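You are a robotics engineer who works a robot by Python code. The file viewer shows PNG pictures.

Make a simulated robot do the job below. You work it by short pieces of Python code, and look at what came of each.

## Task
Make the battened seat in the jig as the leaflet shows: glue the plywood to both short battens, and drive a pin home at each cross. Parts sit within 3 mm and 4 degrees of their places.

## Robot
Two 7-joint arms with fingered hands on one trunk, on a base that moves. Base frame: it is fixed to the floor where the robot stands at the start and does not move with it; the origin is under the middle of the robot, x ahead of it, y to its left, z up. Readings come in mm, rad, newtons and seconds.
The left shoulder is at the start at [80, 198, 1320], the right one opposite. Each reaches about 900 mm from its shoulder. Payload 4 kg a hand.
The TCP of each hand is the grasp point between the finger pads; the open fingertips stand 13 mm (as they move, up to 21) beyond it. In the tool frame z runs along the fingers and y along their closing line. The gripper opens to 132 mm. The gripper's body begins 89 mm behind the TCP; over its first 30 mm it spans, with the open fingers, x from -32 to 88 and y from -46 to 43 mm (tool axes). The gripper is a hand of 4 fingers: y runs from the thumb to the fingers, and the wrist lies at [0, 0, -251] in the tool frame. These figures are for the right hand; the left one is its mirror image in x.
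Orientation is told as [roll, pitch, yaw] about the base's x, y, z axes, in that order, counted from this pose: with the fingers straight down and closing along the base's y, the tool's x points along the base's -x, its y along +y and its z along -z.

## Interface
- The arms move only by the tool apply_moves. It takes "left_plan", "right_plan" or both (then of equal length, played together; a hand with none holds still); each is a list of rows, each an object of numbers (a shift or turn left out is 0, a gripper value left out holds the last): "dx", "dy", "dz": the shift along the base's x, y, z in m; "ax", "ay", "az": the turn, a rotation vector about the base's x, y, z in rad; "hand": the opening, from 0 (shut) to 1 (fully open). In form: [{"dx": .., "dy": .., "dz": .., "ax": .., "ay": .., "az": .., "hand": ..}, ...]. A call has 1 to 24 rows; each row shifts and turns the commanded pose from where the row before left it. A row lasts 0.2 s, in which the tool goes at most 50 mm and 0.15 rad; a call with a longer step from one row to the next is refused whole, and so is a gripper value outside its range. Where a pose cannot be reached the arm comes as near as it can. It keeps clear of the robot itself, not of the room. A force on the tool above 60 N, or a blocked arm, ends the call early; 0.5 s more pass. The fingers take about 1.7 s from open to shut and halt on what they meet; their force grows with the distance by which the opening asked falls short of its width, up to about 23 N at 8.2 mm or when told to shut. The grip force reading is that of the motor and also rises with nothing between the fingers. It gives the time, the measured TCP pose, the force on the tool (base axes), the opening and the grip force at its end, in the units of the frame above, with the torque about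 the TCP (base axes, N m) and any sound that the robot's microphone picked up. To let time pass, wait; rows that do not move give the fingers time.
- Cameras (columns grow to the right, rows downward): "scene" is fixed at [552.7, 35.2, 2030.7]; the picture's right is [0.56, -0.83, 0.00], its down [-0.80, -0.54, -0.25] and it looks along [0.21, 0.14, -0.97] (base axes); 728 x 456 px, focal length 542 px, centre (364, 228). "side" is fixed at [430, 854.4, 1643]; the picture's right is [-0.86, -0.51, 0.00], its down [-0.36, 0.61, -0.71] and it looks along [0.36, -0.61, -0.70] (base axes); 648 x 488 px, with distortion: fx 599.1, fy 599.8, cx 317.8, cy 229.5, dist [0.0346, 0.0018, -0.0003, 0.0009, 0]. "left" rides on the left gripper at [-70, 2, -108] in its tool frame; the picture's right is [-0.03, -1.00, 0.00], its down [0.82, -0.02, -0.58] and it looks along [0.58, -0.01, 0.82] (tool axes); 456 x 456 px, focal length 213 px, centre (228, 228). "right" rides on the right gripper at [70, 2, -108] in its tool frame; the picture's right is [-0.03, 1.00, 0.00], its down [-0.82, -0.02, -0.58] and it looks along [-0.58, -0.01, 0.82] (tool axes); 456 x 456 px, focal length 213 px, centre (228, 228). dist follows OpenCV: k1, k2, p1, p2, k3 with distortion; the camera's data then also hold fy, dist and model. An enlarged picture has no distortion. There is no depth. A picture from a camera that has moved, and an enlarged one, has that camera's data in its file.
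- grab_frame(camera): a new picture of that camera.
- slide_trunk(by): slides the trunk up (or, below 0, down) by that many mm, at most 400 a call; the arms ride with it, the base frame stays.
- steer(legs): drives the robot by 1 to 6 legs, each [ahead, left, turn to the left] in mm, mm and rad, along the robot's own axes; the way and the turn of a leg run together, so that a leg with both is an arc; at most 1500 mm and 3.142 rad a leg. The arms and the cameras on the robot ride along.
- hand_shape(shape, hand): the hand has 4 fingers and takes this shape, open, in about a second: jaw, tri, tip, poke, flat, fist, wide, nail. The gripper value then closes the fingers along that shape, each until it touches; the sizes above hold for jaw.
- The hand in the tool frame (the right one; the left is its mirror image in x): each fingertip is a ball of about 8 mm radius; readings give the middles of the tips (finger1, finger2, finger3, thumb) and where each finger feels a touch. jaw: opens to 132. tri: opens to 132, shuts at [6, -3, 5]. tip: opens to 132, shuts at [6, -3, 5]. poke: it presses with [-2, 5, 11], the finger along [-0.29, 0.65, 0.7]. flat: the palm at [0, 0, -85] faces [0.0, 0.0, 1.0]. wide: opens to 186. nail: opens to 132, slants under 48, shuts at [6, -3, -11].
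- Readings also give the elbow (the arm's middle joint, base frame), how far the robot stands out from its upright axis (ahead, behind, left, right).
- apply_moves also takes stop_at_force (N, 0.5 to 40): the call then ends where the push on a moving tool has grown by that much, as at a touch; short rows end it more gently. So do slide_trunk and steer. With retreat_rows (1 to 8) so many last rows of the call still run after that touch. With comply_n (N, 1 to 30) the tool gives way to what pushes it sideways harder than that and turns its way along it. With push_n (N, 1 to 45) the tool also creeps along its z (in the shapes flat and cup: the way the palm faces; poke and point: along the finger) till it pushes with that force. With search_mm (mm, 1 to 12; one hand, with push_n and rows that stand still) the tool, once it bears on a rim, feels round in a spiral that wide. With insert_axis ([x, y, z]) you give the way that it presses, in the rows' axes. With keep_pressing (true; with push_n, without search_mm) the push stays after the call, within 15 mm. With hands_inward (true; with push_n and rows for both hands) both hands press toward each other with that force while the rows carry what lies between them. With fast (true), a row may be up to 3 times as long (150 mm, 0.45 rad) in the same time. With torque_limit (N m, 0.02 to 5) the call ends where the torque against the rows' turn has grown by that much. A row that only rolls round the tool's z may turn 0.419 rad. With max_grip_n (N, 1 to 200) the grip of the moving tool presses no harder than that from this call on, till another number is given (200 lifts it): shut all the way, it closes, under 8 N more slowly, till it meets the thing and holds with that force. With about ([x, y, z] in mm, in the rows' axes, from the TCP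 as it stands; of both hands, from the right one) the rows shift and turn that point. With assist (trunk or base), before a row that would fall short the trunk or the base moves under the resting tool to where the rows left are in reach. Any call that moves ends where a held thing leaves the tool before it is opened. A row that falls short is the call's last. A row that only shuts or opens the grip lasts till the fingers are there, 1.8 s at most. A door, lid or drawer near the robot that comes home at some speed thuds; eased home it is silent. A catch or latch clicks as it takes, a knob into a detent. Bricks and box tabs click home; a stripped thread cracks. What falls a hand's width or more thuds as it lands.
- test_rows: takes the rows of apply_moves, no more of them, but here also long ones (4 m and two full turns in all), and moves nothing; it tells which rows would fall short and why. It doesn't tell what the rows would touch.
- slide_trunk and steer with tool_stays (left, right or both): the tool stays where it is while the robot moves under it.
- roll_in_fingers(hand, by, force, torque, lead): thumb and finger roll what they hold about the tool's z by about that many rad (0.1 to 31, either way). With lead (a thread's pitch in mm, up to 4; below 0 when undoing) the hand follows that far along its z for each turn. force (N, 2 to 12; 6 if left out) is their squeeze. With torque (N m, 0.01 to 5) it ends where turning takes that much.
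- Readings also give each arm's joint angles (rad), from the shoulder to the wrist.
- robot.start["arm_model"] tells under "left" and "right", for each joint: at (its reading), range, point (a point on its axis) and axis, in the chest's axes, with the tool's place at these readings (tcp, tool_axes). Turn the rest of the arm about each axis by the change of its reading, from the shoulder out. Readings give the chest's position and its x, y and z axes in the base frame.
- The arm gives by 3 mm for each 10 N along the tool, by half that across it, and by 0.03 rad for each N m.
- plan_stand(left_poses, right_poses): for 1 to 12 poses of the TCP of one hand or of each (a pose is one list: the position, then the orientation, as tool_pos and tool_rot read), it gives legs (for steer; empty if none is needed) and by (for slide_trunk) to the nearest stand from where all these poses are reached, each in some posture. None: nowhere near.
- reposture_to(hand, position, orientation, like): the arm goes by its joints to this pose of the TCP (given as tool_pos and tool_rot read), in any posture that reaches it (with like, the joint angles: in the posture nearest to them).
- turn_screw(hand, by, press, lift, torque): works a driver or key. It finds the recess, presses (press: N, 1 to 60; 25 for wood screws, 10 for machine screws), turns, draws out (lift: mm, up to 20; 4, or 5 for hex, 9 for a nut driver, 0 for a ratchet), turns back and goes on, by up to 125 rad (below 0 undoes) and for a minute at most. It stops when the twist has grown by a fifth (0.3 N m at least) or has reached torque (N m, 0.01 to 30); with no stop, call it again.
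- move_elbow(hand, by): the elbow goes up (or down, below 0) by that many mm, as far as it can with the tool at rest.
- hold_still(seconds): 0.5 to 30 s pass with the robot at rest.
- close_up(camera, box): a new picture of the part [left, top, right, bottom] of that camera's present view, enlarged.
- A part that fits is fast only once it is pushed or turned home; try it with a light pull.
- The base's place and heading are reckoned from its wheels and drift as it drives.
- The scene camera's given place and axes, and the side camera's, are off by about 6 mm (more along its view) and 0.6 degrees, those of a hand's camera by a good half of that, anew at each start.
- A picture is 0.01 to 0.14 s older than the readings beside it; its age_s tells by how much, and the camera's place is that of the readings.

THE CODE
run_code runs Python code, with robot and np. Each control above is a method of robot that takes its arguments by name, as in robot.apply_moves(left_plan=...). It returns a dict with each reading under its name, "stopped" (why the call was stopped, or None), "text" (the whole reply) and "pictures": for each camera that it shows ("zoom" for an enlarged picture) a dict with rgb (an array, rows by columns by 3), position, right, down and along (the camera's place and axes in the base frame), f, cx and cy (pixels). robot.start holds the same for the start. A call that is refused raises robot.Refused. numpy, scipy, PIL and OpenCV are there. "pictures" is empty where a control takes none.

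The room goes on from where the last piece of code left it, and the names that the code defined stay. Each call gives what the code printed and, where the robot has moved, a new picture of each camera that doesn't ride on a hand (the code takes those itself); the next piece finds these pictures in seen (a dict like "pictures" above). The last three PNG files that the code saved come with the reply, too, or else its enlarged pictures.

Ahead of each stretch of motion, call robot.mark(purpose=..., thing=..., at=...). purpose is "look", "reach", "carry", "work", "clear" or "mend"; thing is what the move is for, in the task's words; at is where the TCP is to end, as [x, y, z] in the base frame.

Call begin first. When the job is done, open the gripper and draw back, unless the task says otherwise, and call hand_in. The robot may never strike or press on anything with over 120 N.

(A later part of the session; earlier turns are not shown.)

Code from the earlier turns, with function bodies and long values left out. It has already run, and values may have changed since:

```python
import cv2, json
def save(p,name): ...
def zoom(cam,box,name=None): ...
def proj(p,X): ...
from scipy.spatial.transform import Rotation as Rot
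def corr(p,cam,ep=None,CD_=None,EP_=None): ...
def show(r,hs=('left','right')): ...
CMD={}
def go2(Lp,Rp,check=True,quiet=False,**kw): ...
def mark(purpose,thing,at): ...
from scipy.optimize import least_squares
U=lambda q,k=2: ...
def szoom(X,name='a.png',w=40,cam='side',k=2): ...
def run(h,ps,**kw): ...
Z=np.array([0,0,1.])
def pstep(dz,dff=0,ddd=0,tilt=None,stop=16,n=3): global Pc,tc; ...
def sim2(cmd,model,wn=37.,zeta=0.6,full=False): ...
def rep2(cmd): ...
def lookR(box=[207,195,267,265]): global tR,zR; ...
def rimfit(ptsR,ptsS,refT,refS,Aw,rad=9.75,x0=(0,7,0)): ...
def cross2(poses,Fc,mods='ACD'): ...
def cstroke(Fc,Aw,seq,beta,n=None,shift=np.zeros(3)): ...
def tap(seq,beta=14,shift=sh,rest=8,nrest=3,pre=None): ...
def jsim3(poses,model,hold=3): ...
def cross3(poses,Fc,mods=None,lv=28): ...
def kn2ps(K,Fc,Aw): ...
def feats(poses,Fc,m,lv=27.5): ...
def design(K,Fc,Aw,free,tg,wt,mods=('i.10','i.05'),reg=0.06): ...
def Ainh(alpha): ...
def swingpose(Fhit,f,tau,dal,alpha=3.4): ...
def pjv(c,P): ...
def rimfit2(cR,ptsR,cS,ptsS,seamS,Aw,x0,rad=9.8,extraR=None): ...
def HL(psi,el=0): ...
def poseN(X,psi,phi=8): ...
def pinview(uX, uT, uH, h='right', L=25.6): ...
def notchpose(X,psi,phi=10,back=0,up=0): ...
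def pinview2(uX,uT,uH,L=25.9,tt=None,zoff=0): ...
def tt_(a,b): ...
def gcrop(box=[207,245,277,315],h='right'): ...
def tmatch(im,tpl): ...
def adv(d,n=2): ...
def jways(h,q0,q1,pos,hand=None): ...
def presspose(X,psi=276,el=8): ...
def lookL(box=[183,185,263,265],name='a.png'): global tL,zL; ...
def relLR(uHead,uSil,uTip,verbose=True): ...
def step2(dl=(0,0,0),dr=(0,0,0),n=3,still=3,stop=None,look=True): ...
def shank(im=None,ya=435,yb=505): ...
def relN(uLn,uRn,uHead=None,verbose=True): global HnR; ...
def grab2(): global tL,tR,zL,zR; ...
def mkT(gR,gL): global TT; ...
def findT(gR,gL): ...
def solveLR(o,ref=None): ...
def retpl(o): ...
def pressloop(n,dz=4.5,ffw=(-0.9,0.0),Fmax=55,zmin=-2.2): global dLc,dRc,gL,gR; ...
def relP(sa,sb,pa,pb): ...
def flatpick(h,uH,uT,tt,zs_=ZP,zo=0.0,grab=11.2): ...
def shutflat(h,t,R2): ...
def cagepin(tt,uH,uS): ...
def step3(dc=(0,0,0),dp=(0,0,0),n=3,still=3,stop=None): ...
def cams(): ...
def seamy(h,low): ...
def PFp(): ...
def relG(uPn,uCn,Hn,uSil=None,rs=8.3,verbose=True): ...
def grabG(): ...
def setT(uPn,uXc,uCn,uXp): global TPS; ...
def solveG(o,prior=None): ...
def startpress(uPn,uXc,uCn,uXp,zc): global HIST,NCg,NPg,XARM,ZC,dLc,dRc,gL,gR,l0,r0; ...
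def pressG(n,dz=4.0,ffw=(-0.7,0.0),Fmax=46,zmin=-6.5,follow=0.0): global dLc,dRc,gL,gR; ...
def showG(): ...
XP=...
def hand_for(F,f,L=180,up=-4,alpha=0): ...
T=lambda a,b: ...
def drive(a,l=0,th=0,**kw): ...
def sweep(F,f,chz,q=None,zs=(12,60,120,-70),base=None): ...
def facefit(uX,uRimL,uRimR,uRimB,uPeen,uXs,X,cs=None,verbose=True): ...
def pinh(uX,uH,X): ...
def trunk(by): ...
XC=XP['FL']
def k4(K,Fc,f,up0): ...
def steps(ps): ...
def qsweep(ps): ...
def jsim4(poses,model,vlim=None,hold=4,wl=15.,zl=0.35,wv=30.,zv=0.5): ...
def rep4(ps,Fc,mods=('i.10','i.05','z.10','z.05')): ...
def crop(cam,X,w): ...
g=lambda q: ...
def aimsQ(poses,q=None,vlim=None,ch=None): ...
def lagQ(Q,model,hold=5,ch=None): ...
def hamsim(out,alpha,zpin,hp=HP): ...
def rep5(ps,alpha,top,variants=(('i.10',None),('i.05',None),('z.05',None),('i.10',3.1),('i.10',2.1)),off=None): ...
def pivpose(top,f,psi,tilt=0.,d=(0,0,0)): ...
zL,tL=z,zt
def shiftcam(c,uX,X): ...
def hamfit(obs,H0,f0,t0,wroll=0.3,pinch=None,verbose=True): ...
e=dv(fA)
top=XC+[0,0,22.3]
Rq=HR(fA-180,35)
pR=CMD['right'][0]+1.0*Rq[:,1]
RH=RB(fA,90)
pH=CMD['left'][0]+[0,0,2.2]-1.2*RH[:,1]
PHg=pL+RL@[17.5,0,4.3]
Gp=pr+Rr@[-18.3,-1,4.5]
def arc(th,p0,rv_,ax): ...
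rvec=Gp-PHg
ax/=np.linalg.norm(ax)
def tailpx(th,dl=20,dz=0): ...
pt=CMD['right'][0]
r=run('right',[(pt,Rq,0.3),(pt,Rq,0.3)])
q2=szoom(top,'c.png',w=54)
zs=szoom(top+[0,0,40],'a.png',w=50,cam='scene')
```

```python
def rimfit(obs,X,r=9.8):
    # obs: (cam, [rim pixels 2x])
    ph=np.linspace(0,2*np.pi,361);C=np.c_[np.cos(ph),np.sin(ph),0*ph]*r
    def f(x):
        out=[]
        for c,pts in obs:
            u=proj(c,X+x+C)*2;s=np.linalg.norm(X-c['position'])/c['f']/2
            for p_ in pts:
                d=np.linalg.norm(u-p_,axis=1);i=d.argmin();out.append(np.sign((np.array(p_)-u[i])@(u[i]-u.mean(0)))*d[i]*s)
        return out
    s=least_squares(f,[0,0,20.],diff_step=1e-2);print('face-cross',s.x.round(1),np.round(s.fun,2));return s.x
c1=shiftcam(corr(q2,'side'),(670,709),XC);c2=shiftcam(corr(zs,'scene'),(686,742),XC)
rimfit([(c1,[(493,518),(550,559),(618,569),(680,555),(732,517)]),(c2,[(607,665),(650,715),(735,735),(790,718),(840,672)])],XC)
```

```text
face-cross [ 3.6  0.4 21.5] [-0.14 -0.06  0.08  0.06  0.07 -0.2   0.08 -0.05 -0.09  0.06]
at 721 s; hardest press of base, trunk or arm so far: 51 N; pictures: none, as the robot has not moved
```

```python
nl=Rq[:,1]
pR0=pR+[0,0,-0.7]-1.0*nl
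def arcp(th,lat=0): return arc(th,pR0,rvec,ax)+lat*nl*th/45
dn=[(arcp(t),Rq,0.3) for t in (28,16,5)]+[(pR0,Rq,0.26),(pR0,Rq,0.0)]
up=[(arcp(t,-1.5),Rq,0.0) for t in (5,17,30,40,45)]
mark('work','hammer',up[-1][0])
r=run('right',dn+up)
show(r,('left',));print(r['left_fingertips'],r['left_touch'],r.get('left_mean force'))
lookL([128,110,348,330],'a.png')
q2=szoom(top,'c.png',w=54)
lookR([108,110,348,350])
```

```text
t 724.9 stopped: None
  right [871.9, 305.6, 1140.5] [ -0.2  54.8 -82.2] F [-0.6, -0.7, -2.9] T [-0.11, -0.01, 0.01] gap 4.8 grip 23.4 q [-0.51, 0.494, 0.867, 0.34, 1.372, -1.602, 0.806]
  >> right joints allow a turn about the tool's z of: [2.269, -4.014] | hardest press of base, trunk or arm so far: 51 N | stops so far: 2
 tips [[18.2, 3.1, 4.7], [-17.7, 17.8, 5.1], [-18.2, -9.2, 5.7], [19.1, -5.5, 3.7]] touch [None, [-17.7, 13.7, 4.9], [-17.9, -5.0, 4.4], None] meanF None
t 724.9 stopped: None
  left [852.9, 464.2, 981.0] [ 0.4 -0.3 98.4] F [0.4, 1.0, -0.2] T [-0.09, -0.01, 0.0] gap 4.2 grip 23.1 q [0.49, 0.276, 0.641, 0.897, 0.826, -2.286, -2.665]
  >> right joints allow a turn about the tool's z of: [2.269, -4.014] | hardest press of base, trunk or arm so far: 51 N | stops so far: 2
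[[-18.1, 4.6, 3.3], [17.9, 12.8, 3.9], [17.5, -10.2, 4.8], [-18.4, -4.0, 4.6]] [None, [18.0, 10.2, 5.2], [18.4, -8.0, 6.0], None] None
at 725 s; hardest press of base, trunk or arm so far: 51 N; pictures: scene, side, a.png, c.png, b.png
```

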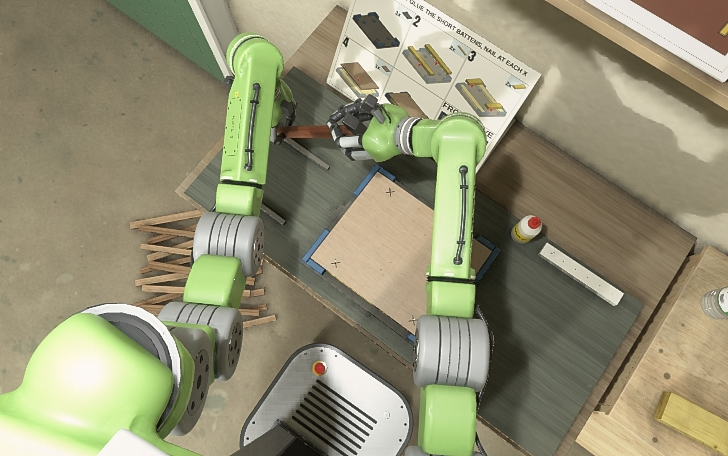

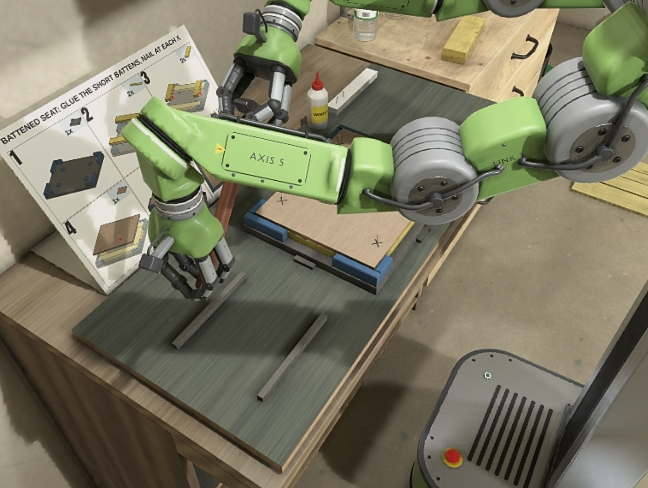

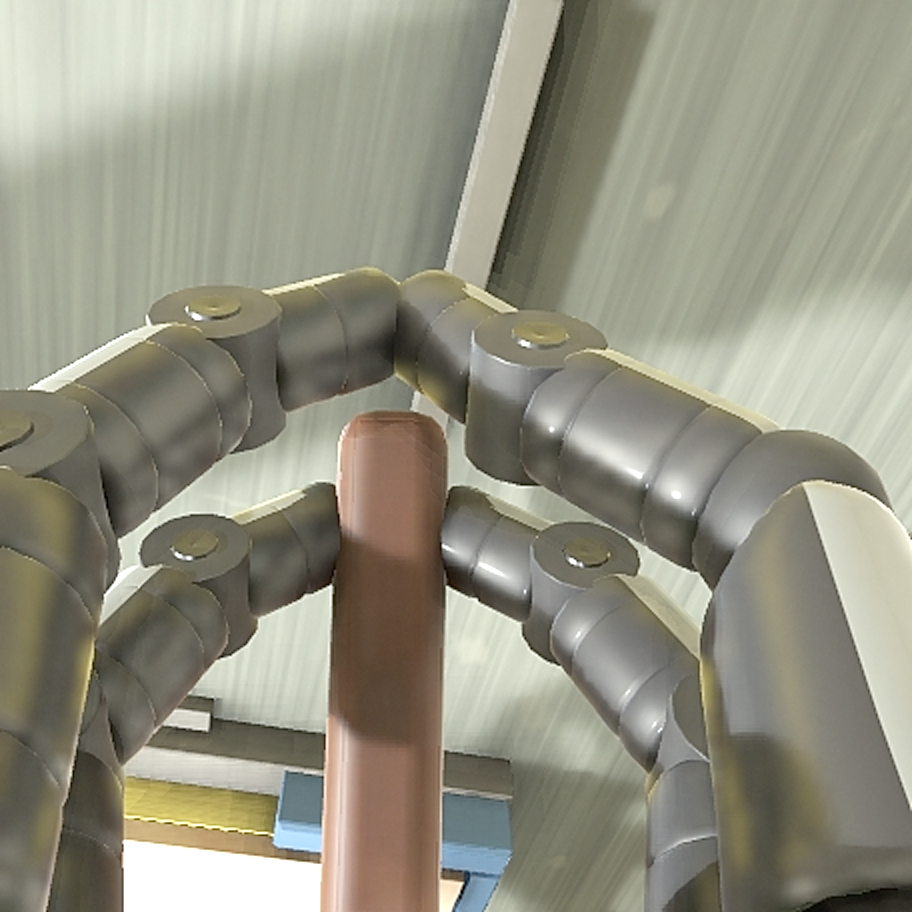

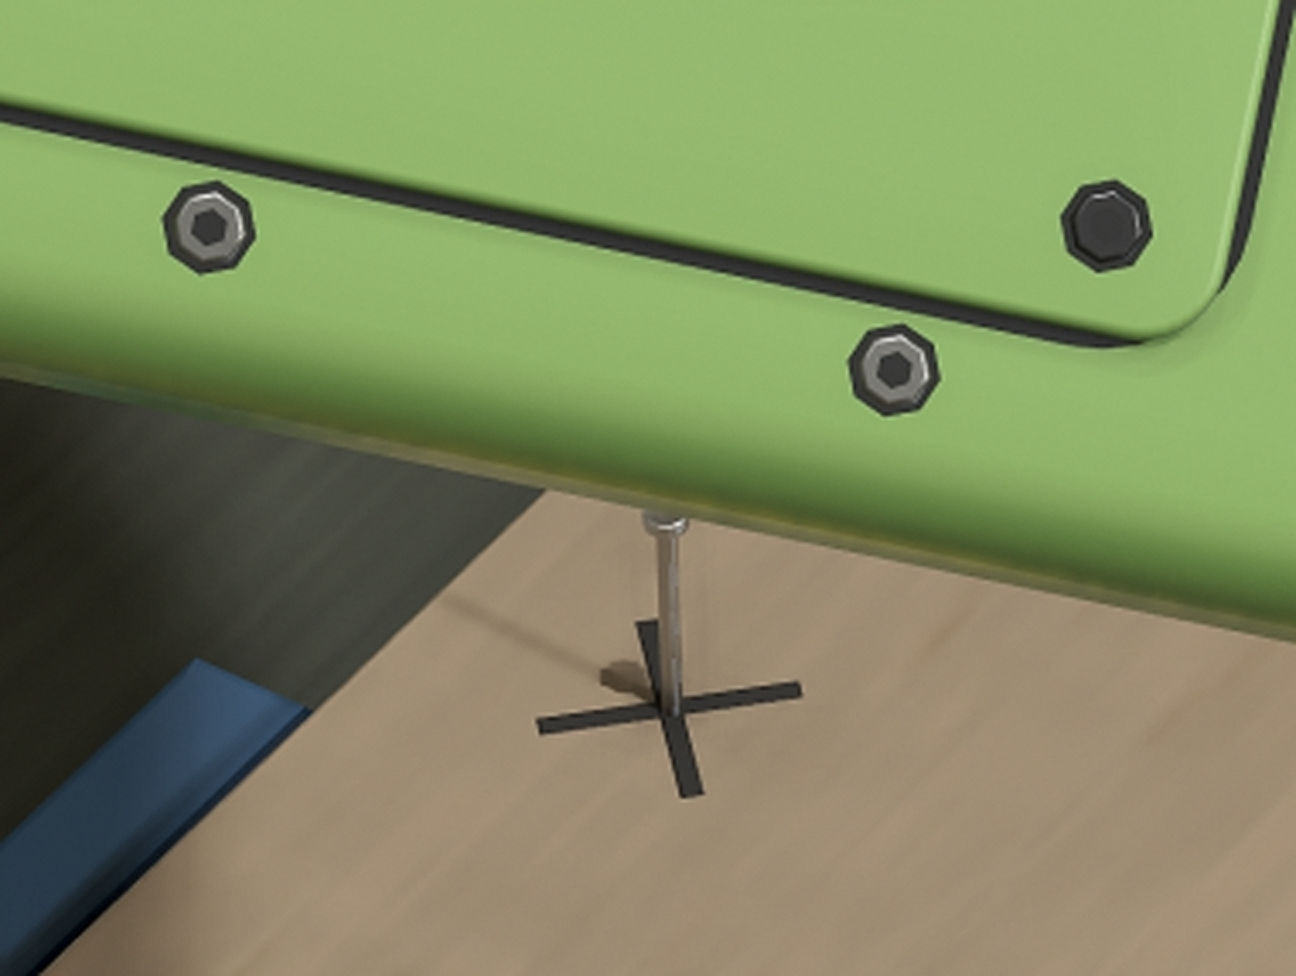

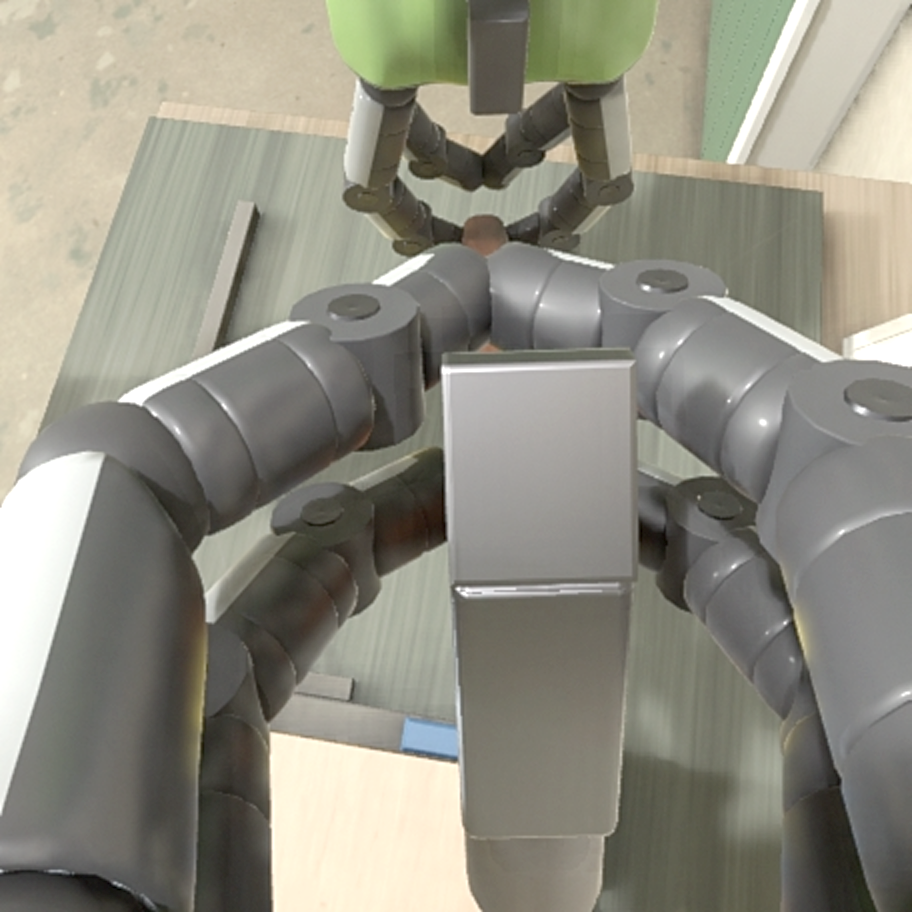

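```python
def pinht(X,w=54,name='c.png',cam='side'):
    global qP
    qP=szoom(X+[0,0,11],name,w=w,cam=cam);return qP
def lat_off(r): 
    t=np.array(r['right_fingertips']);return (t[1,1]+t[2,1])/2
def blow(dl=0,dz=0,de=0,th=45,dtop=0,first=None):
    """from the top: shift hinge (dl sideways, de along the handle, dz), let swing, regrasp, lift"""
    global pH,pR0,TOPOFF
    sh=dl*nl+de*e+dz*Z;pH=CMD['left'][0]+sh;pt=CMD['right'][0]+dtop*nl+de*e+dz*Z;pR0=pR0+de*e+dz*Z
    Rp=[];Lp=[]
    if np.linalg.norm(sh)>0 or dtop: Rp+=[(pt,Rq,0.0)]
    Rp+=[(pt,Rq,0.3)]
    t0=TH[0];n=int(np.ceil(np.radians(t0)*210/46))
    Rp+=[(arc(t,pR0,rvec,ax),Rq,0.3) for t in t0*(1-np.arange(1,n)/n)]+[(pR0,Rq,0.3),(pR0,Rq,0.0)]
    n=int(np.ceil(np.radians(th)*210/42));u=np.arange(1,n+1)/n
    Rp+=[(arc(t,pR0,rvec,ax),Rq,0.0) for t in th*u];TH[0]=th
    Lp=[(pH,RH)]*len(Rp)
    mark('work','pin',Rp[-1][0])
    r=go2(Lp,Rp,check=False,quiet=True)
    print('t',r['t'],'stopped',r['stopped'],'heard',r.get('heard'),'off %.1f'%lat_off(r),'FR',r['right_contact_force'],'FL',r['left_contact_force'],'\n Rtips',r['right_fingertips'][1:3],'Ltips',r['left_fingertips'][1:3],'Ltouch',r['left_touch'][1:3])
    return r
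TH=[45]
r=blow(dl=-3.6,dz=-3,dtop=-2.5,th=45)
pinht(XC);lookL([128,110,348,330],'a.png');lookR([108,110,348,350])
```

```text
t 730.1 stopped None heard thud off 1.2 FR [0.7, -1.4, -4.4] FL [0.3, -0.4, 0.8] 
 Rtips [[-17.2, 15.1, 4.8], [-18.9, -12.7, 5.7]] Ltips [[17.9, 12.8, 3.9], [17.5, -10.2, 4.8]] Ltouch [[17.9, 10.3, 5.9], [18.8, -7.9, 5.6]]
at 730 s; hardest press of base, trunk or arm so far: 51 N; pictures: scene, side, c.png, a.png, b.png
```

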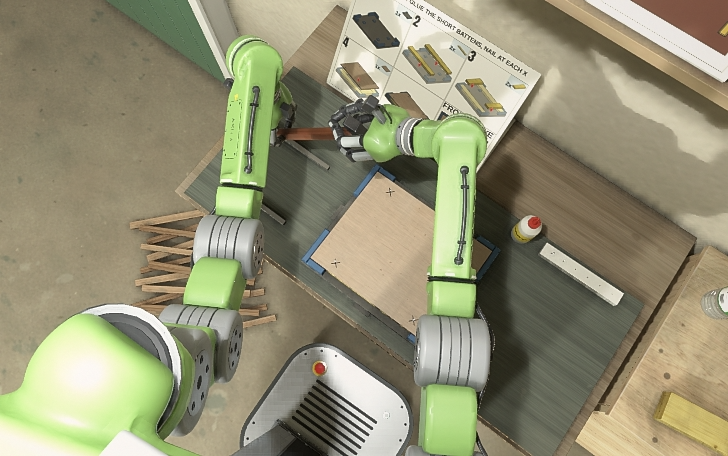

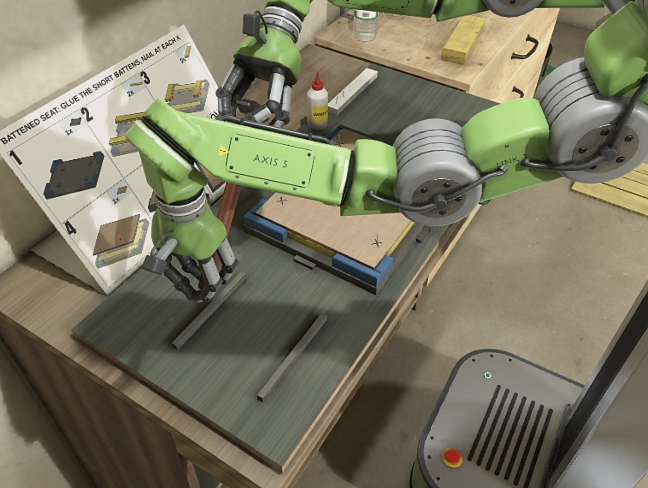

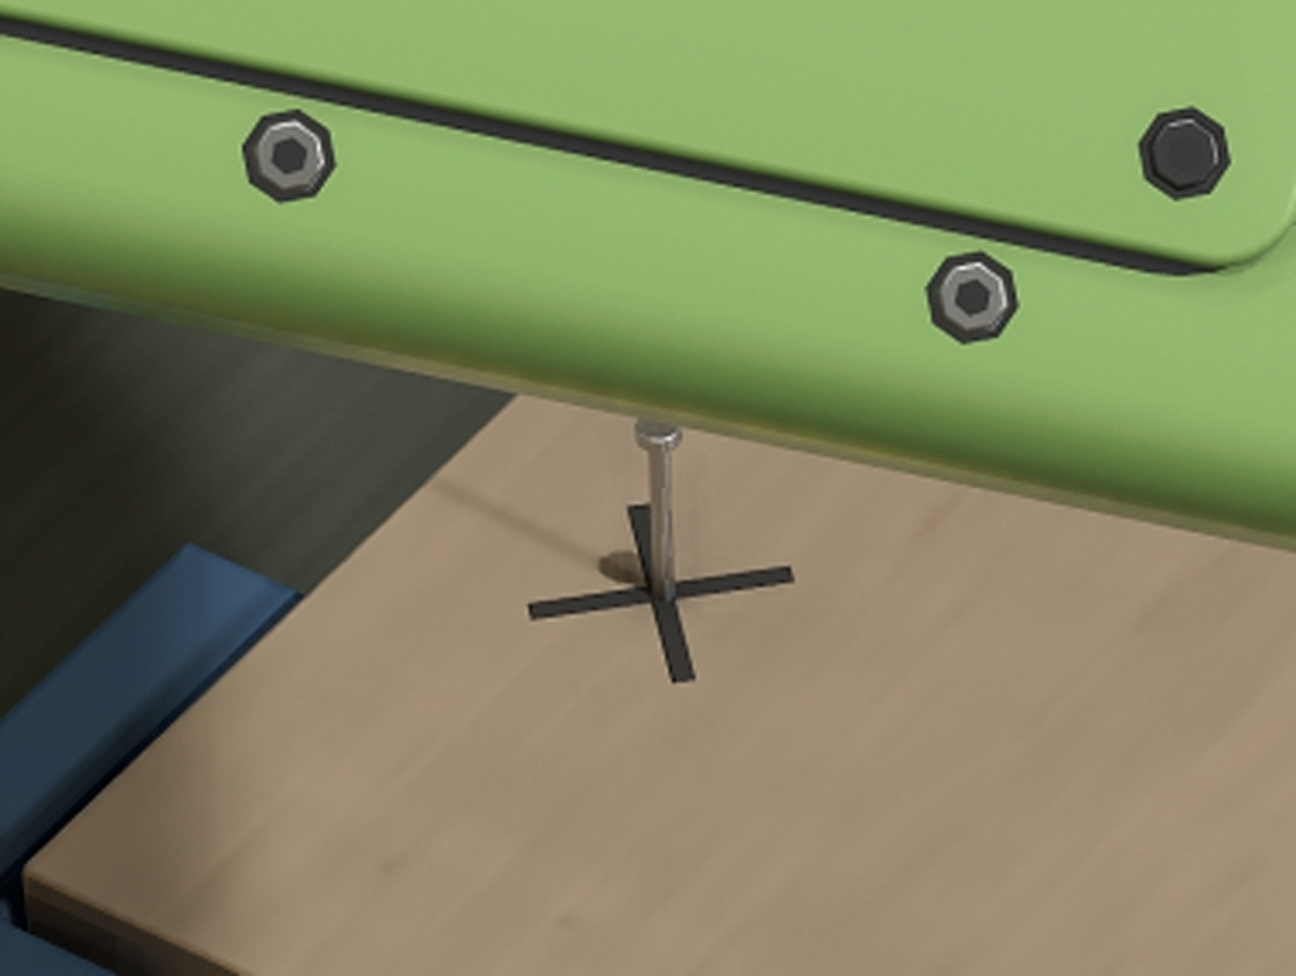

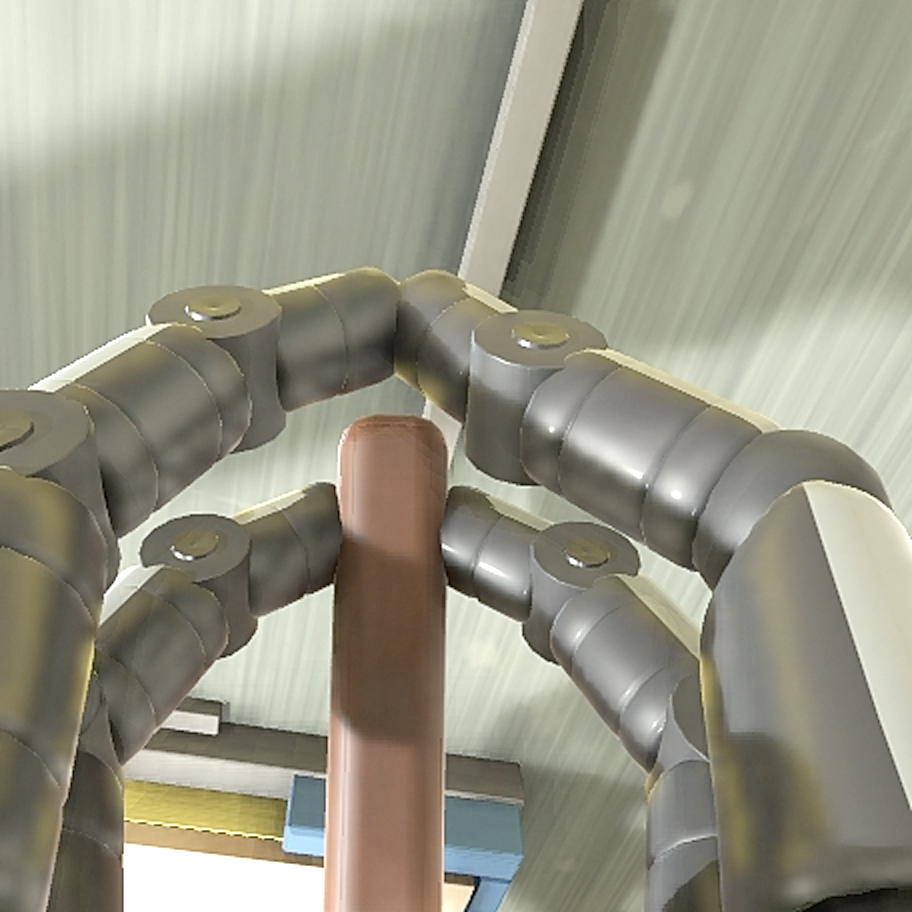

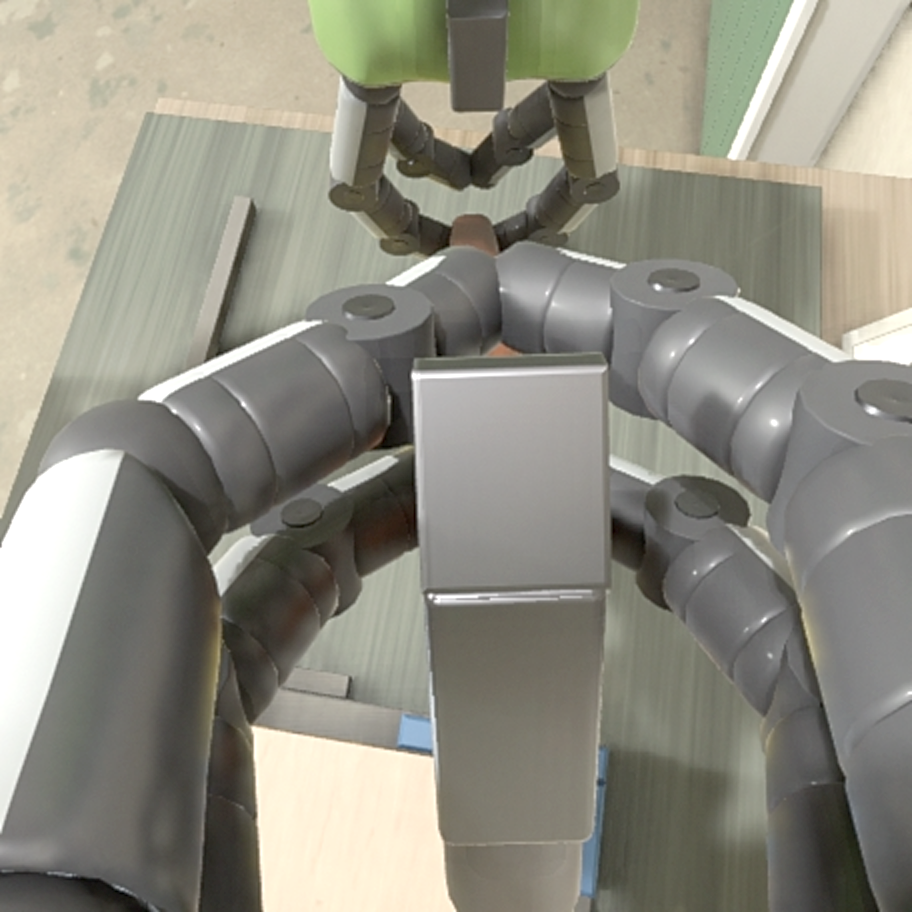

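```python
zs=zoom('scene',[255,110,315,148]);save(U(zs,2),'c.png')
lookR([205,150,265,210])
lookL([193,195,253,255],'a.png')
```

```text
at 730 s; hardest press of base, trunk or arm so far: 51 N; pictures: c.png, b.png, a.png
```

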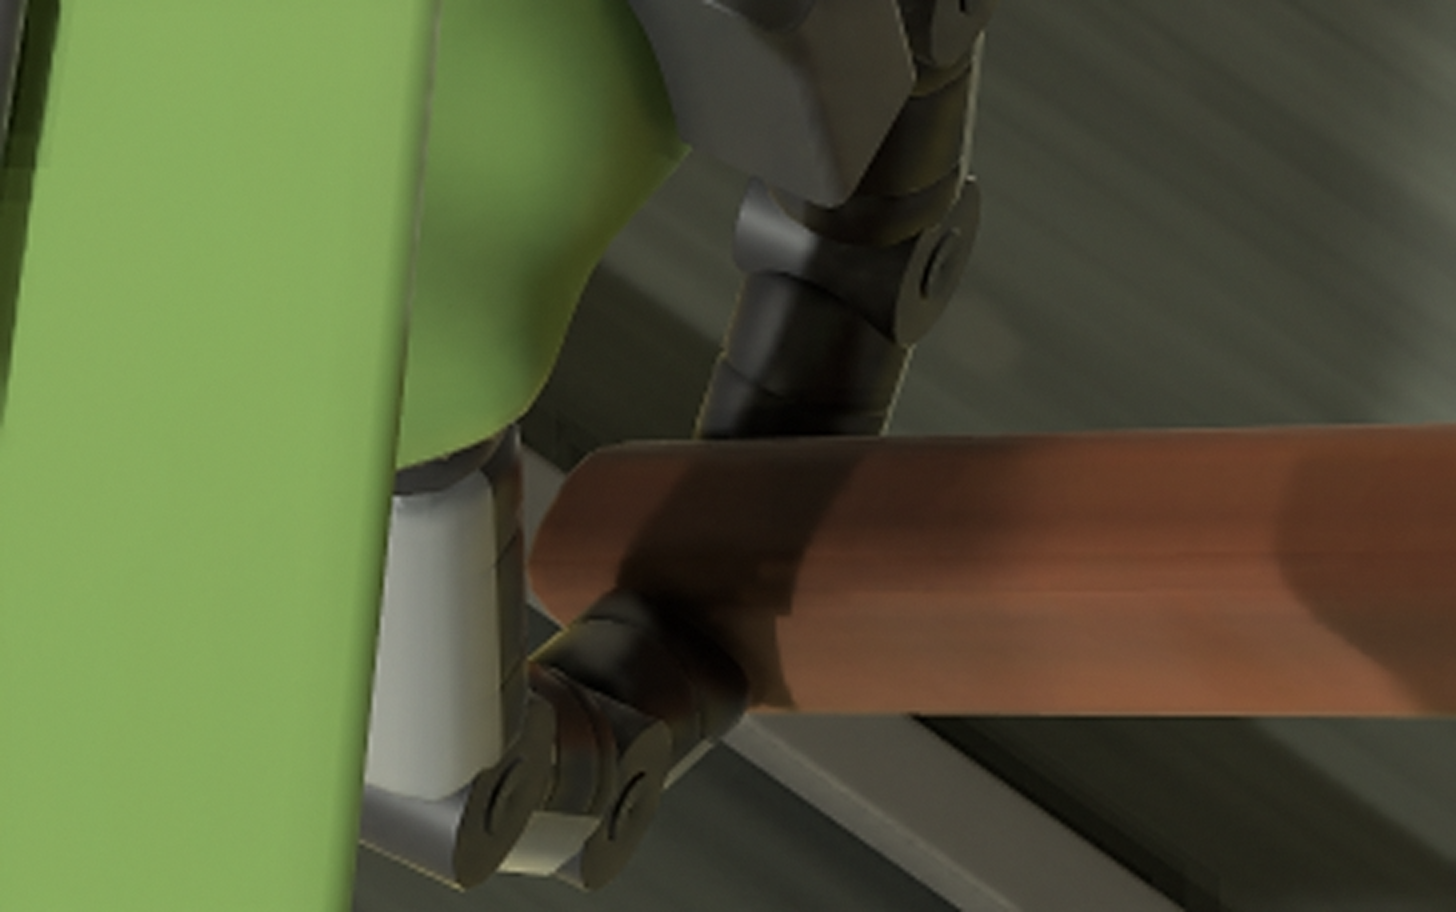

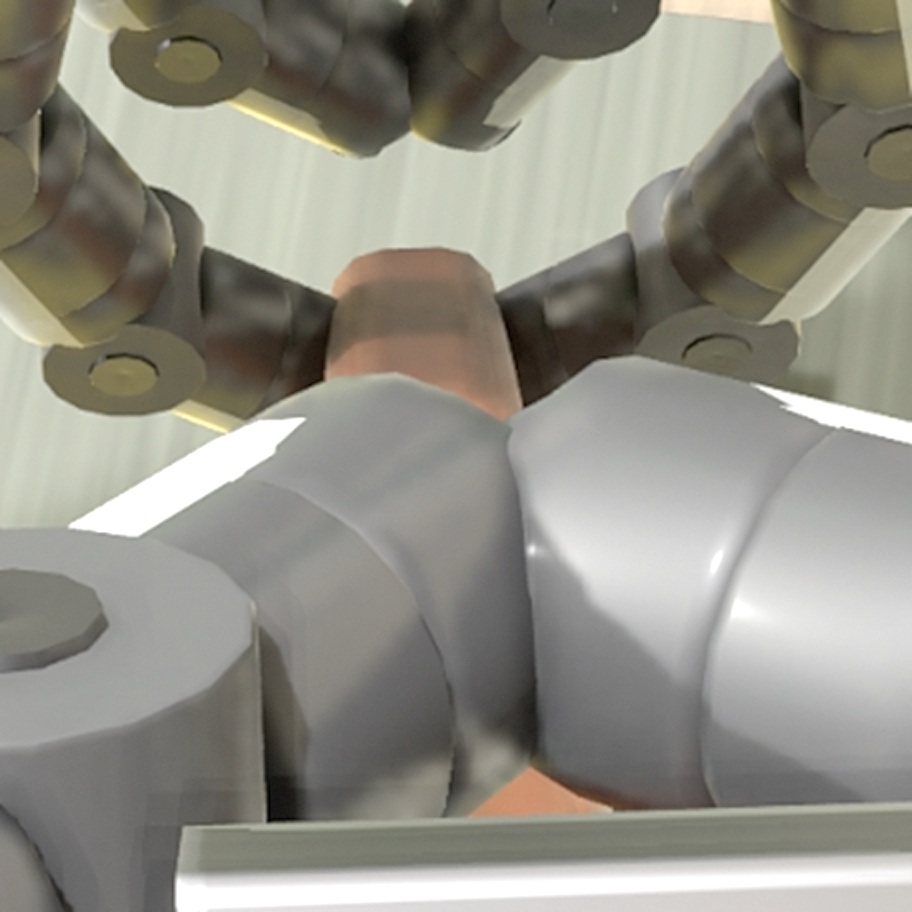

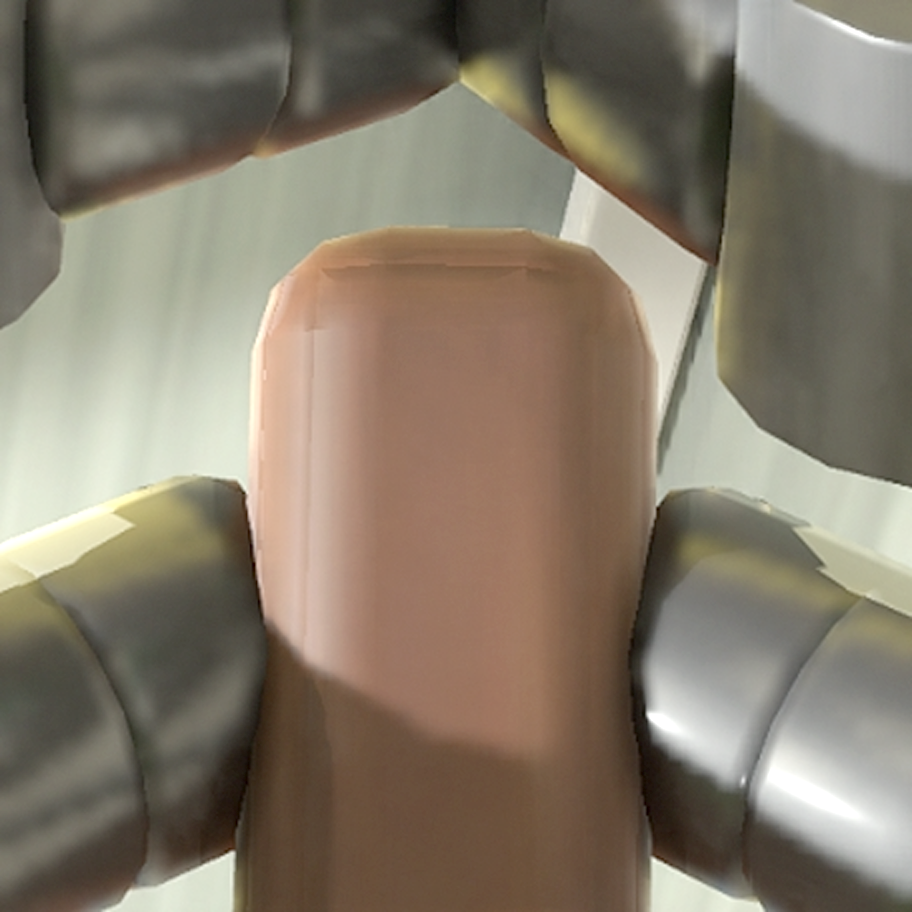

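```python
offR=Gp-pR;offL=PHg-(CMD['left'][0]+3.6*nl+3*Z)
def tailm():
    q=zoom('left',[193,195,253,255]);im=q['rgb'].astype(float);red=im[...,0]-im[...,2]-0.0*im[...,1];rg=im[...,0]-im[...,1]
    col=rg[60:260,205:245].mean(1);i=np.argmax(col>10);y=60+i-(col[i]-10)/(col[i]-col[i-1])
    row=rg[int(y)+70:int(y)+80].mean(0);idx=np.where(row[100:360]>8)[0]
    return round(2*y,1),2*(idx[-1]-idx[0])
print(tailm())
def blow(dl=0,dz=0,de=0,dg=None,th=45,dtop=0,dr=1.5,lift=True,dlr=0):
    """from the top: shift hinge (dl sideways, de along the handle, dz), let swing, regrasp dg lower, lift"""
    global pH,pR0
    sh=dl*nl+de*e+dz*Z;pH=CMD['left'][0]+sh;pt=CMD['right'][0]+dtop*nl+de*e+dz*Z;pR0=pR0+de*e+(dz if dg is None else dg)*Z+dlr*nl
    rv_=(pR0+offR)-(pH+offL);ax_=np.cross(e,Z)
    def A(t,push=0):
        v=Rot.from_rotvec(np.radians(t)*ax_).as_matrix()@rv_;return pR0+v-rv_-push*v/np.linalg.norm(v)
    Rp=[]
    if np.linalg.norm(sh)>0 or dtop: Rp+=[(pt,Rq,0.0)]
    Rp+=[(pt,Rq,0.3)]
    t0=TH[0];n=int(np.ceil(np.radians(t0)*210/46))
    Rp+=[(A(t),Rq,0.3) for t in t0*(1-np.arange(1,n)/n)]+[(pR0,Rq,0.3),(pR0,Rq,0.0)]
    if lift:
        n=int(np.ceil(np.radians(th)*210/46));u=np.arange(1,n+1)/n
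        Rp+=[(A(t,dr*min(1,2*t/th)),Rq,0.0) for t in th*u];TH[0]=th
    Lp=[(pH,RH)]*len(Rp)
    mark('work','pin',Rp[-1][0])
    r=go2(Lp,Rp,check=False,quiet=True)
    print('t',r['t'],'stopped',r['stopped'],'heard',r.get('heard'),'off %.1f'%lat_off(r),'FR',r['right_contact_force'],'FL',r['left_contact_force'],'tail',tailm(),'\n Rtips',r['right_fingertips'][1:3],'Ltips',r['left_fingertips'][1:3],'Ltouch',r['left_touch'][1:3])
    return r
r=blow(dz=-3.5,dg=-4.7,th=50)
pinht(XC);lookL([193,195,253,255],'a.png');lookR([108,110,348,350])
```

```text
(np.float64(226.5), np.int64(406))
t 735.4 stopped None heard thud off -1.8 FR [0.2, -0.5, -2.7] FL [-0.9, 0.6, 1.5] tail (np.float64(219.0), np.int64(402)) 
 Rtips [[-18.3, 11.7, 5.1], [-17.9, -15.3, 5.0]] Ltips [[17.9, 12.8, 3.9], [17.5, -10.2, 4.8]] Ltouch [[18.9, 9.6, 6.1], [17.9, -7.2, 6.8]]
at 735 s; hardest press of base, trunk or arm so far: 51 N; pictures: scene, side, c.png, a.png, b.png
```

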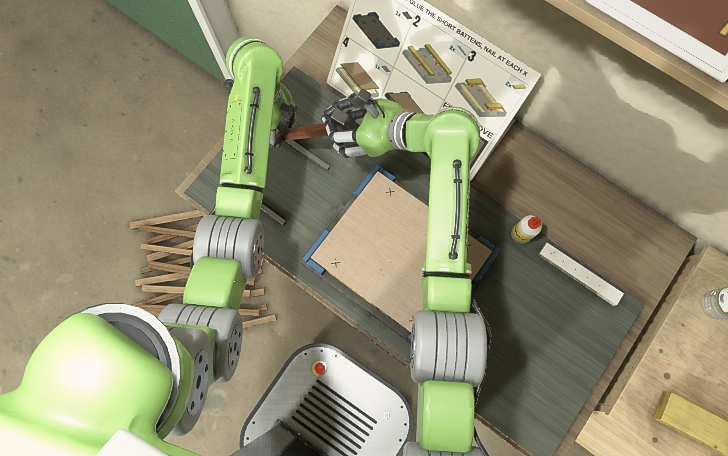

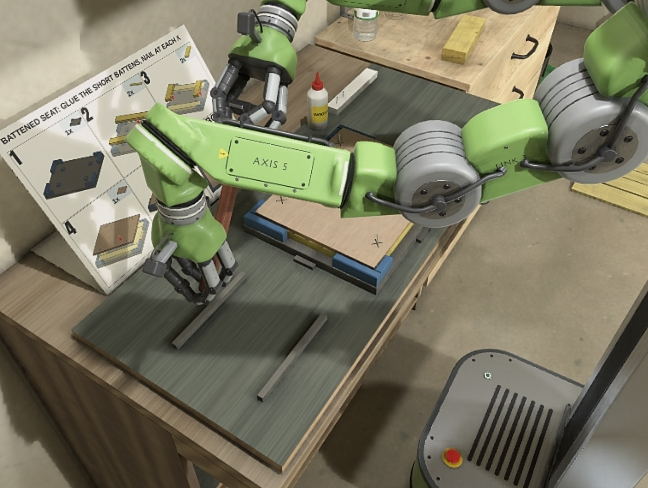

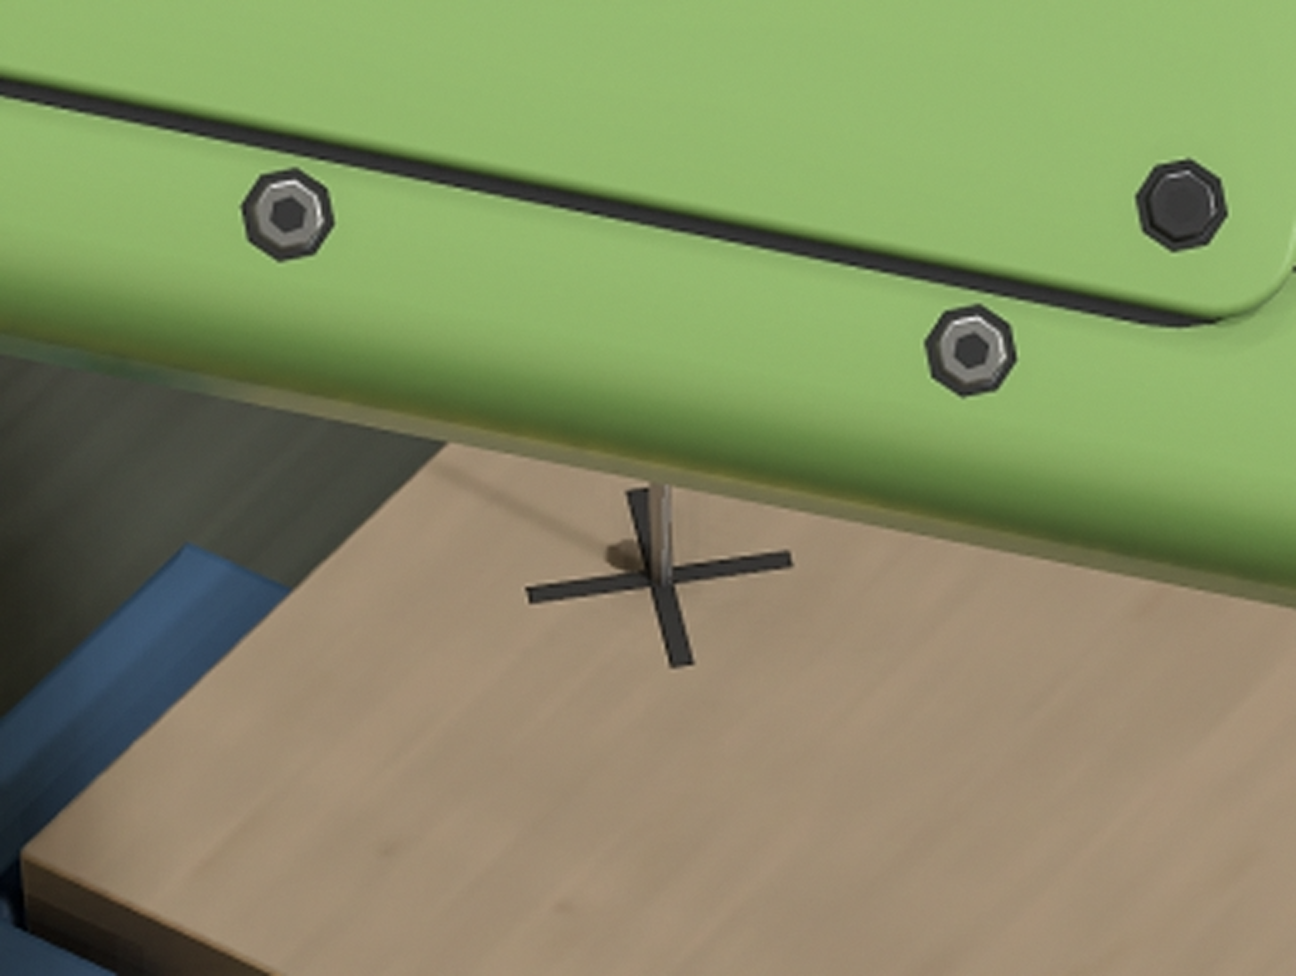

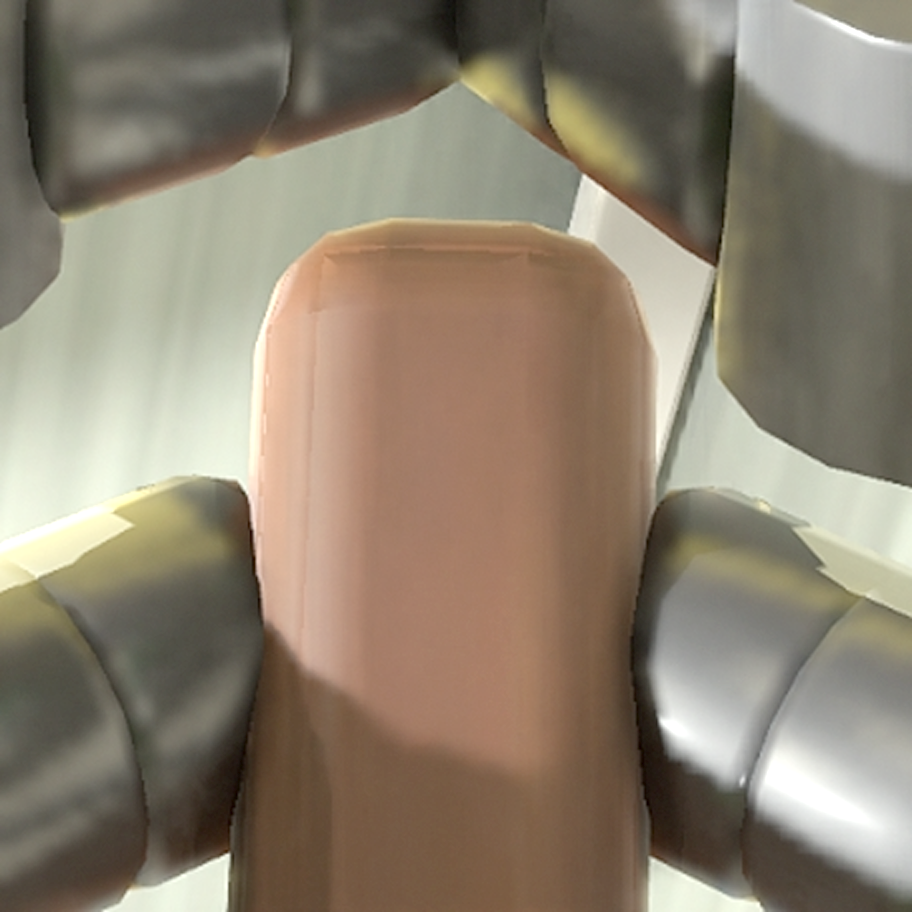

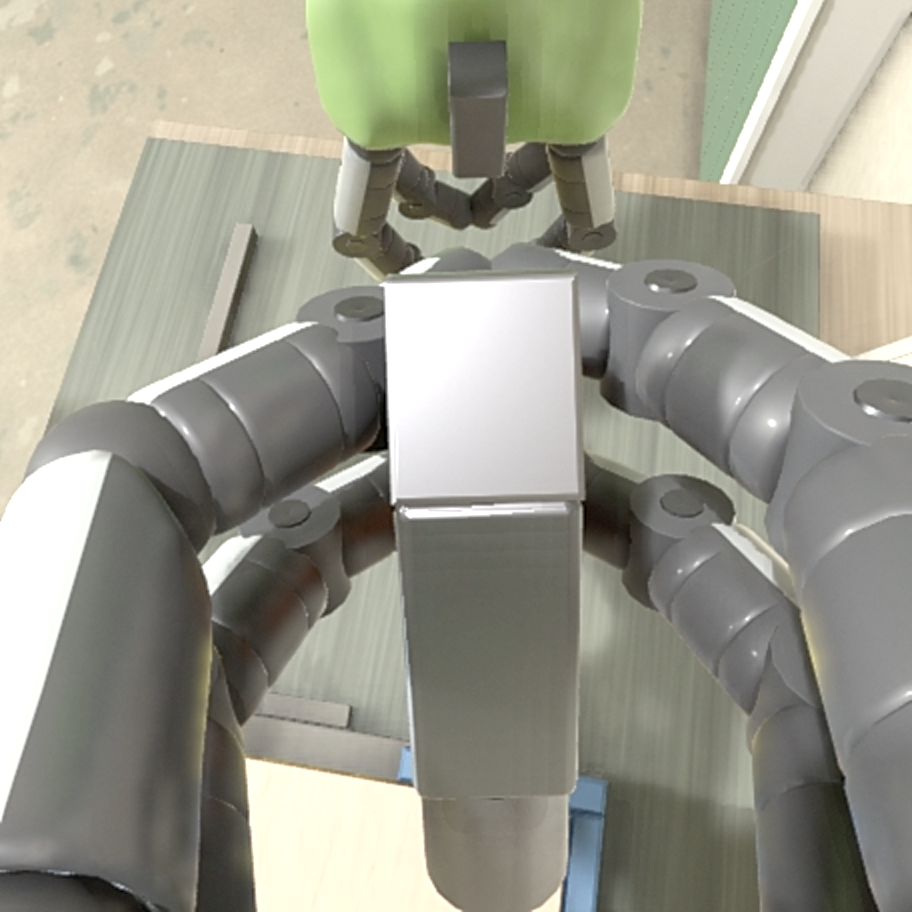

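```python
ims=[]
for k in ('FL','NL','NR'):
    q_=crop('scene',XP[k],60);c_=corr(q_,'scene');im=U(q_,1).copy();u=proj(c_,XP[k]);cv2.circle(im,(int(u[0]),int(u[1])),3,(255,0,0),1);ims.append(im);print(k,u)
q_=crop('side',XP['NL'],80);im=cv2.resize(q_['rgb'],(728,548))[46:502];ims.append(im)
save(np.vstack([np.hstack(ims[:2]),np.hstack(ims[2:])]),'a.png')
q_=szoom(XC+[0,30,0],'b.png',w=110)
q_=szoom((XP['NL']+XP['NR'])/2,'c.png',w=200)
```

```text
FL [363.78180085 227.77914186]
NL [364.21110001 228.07794133]
NR [364.28771903 227.86667832]
at 735 s; hardest press of base, trunk or arm so far: 51 N; pictures: a.png, b.png, c.png
```

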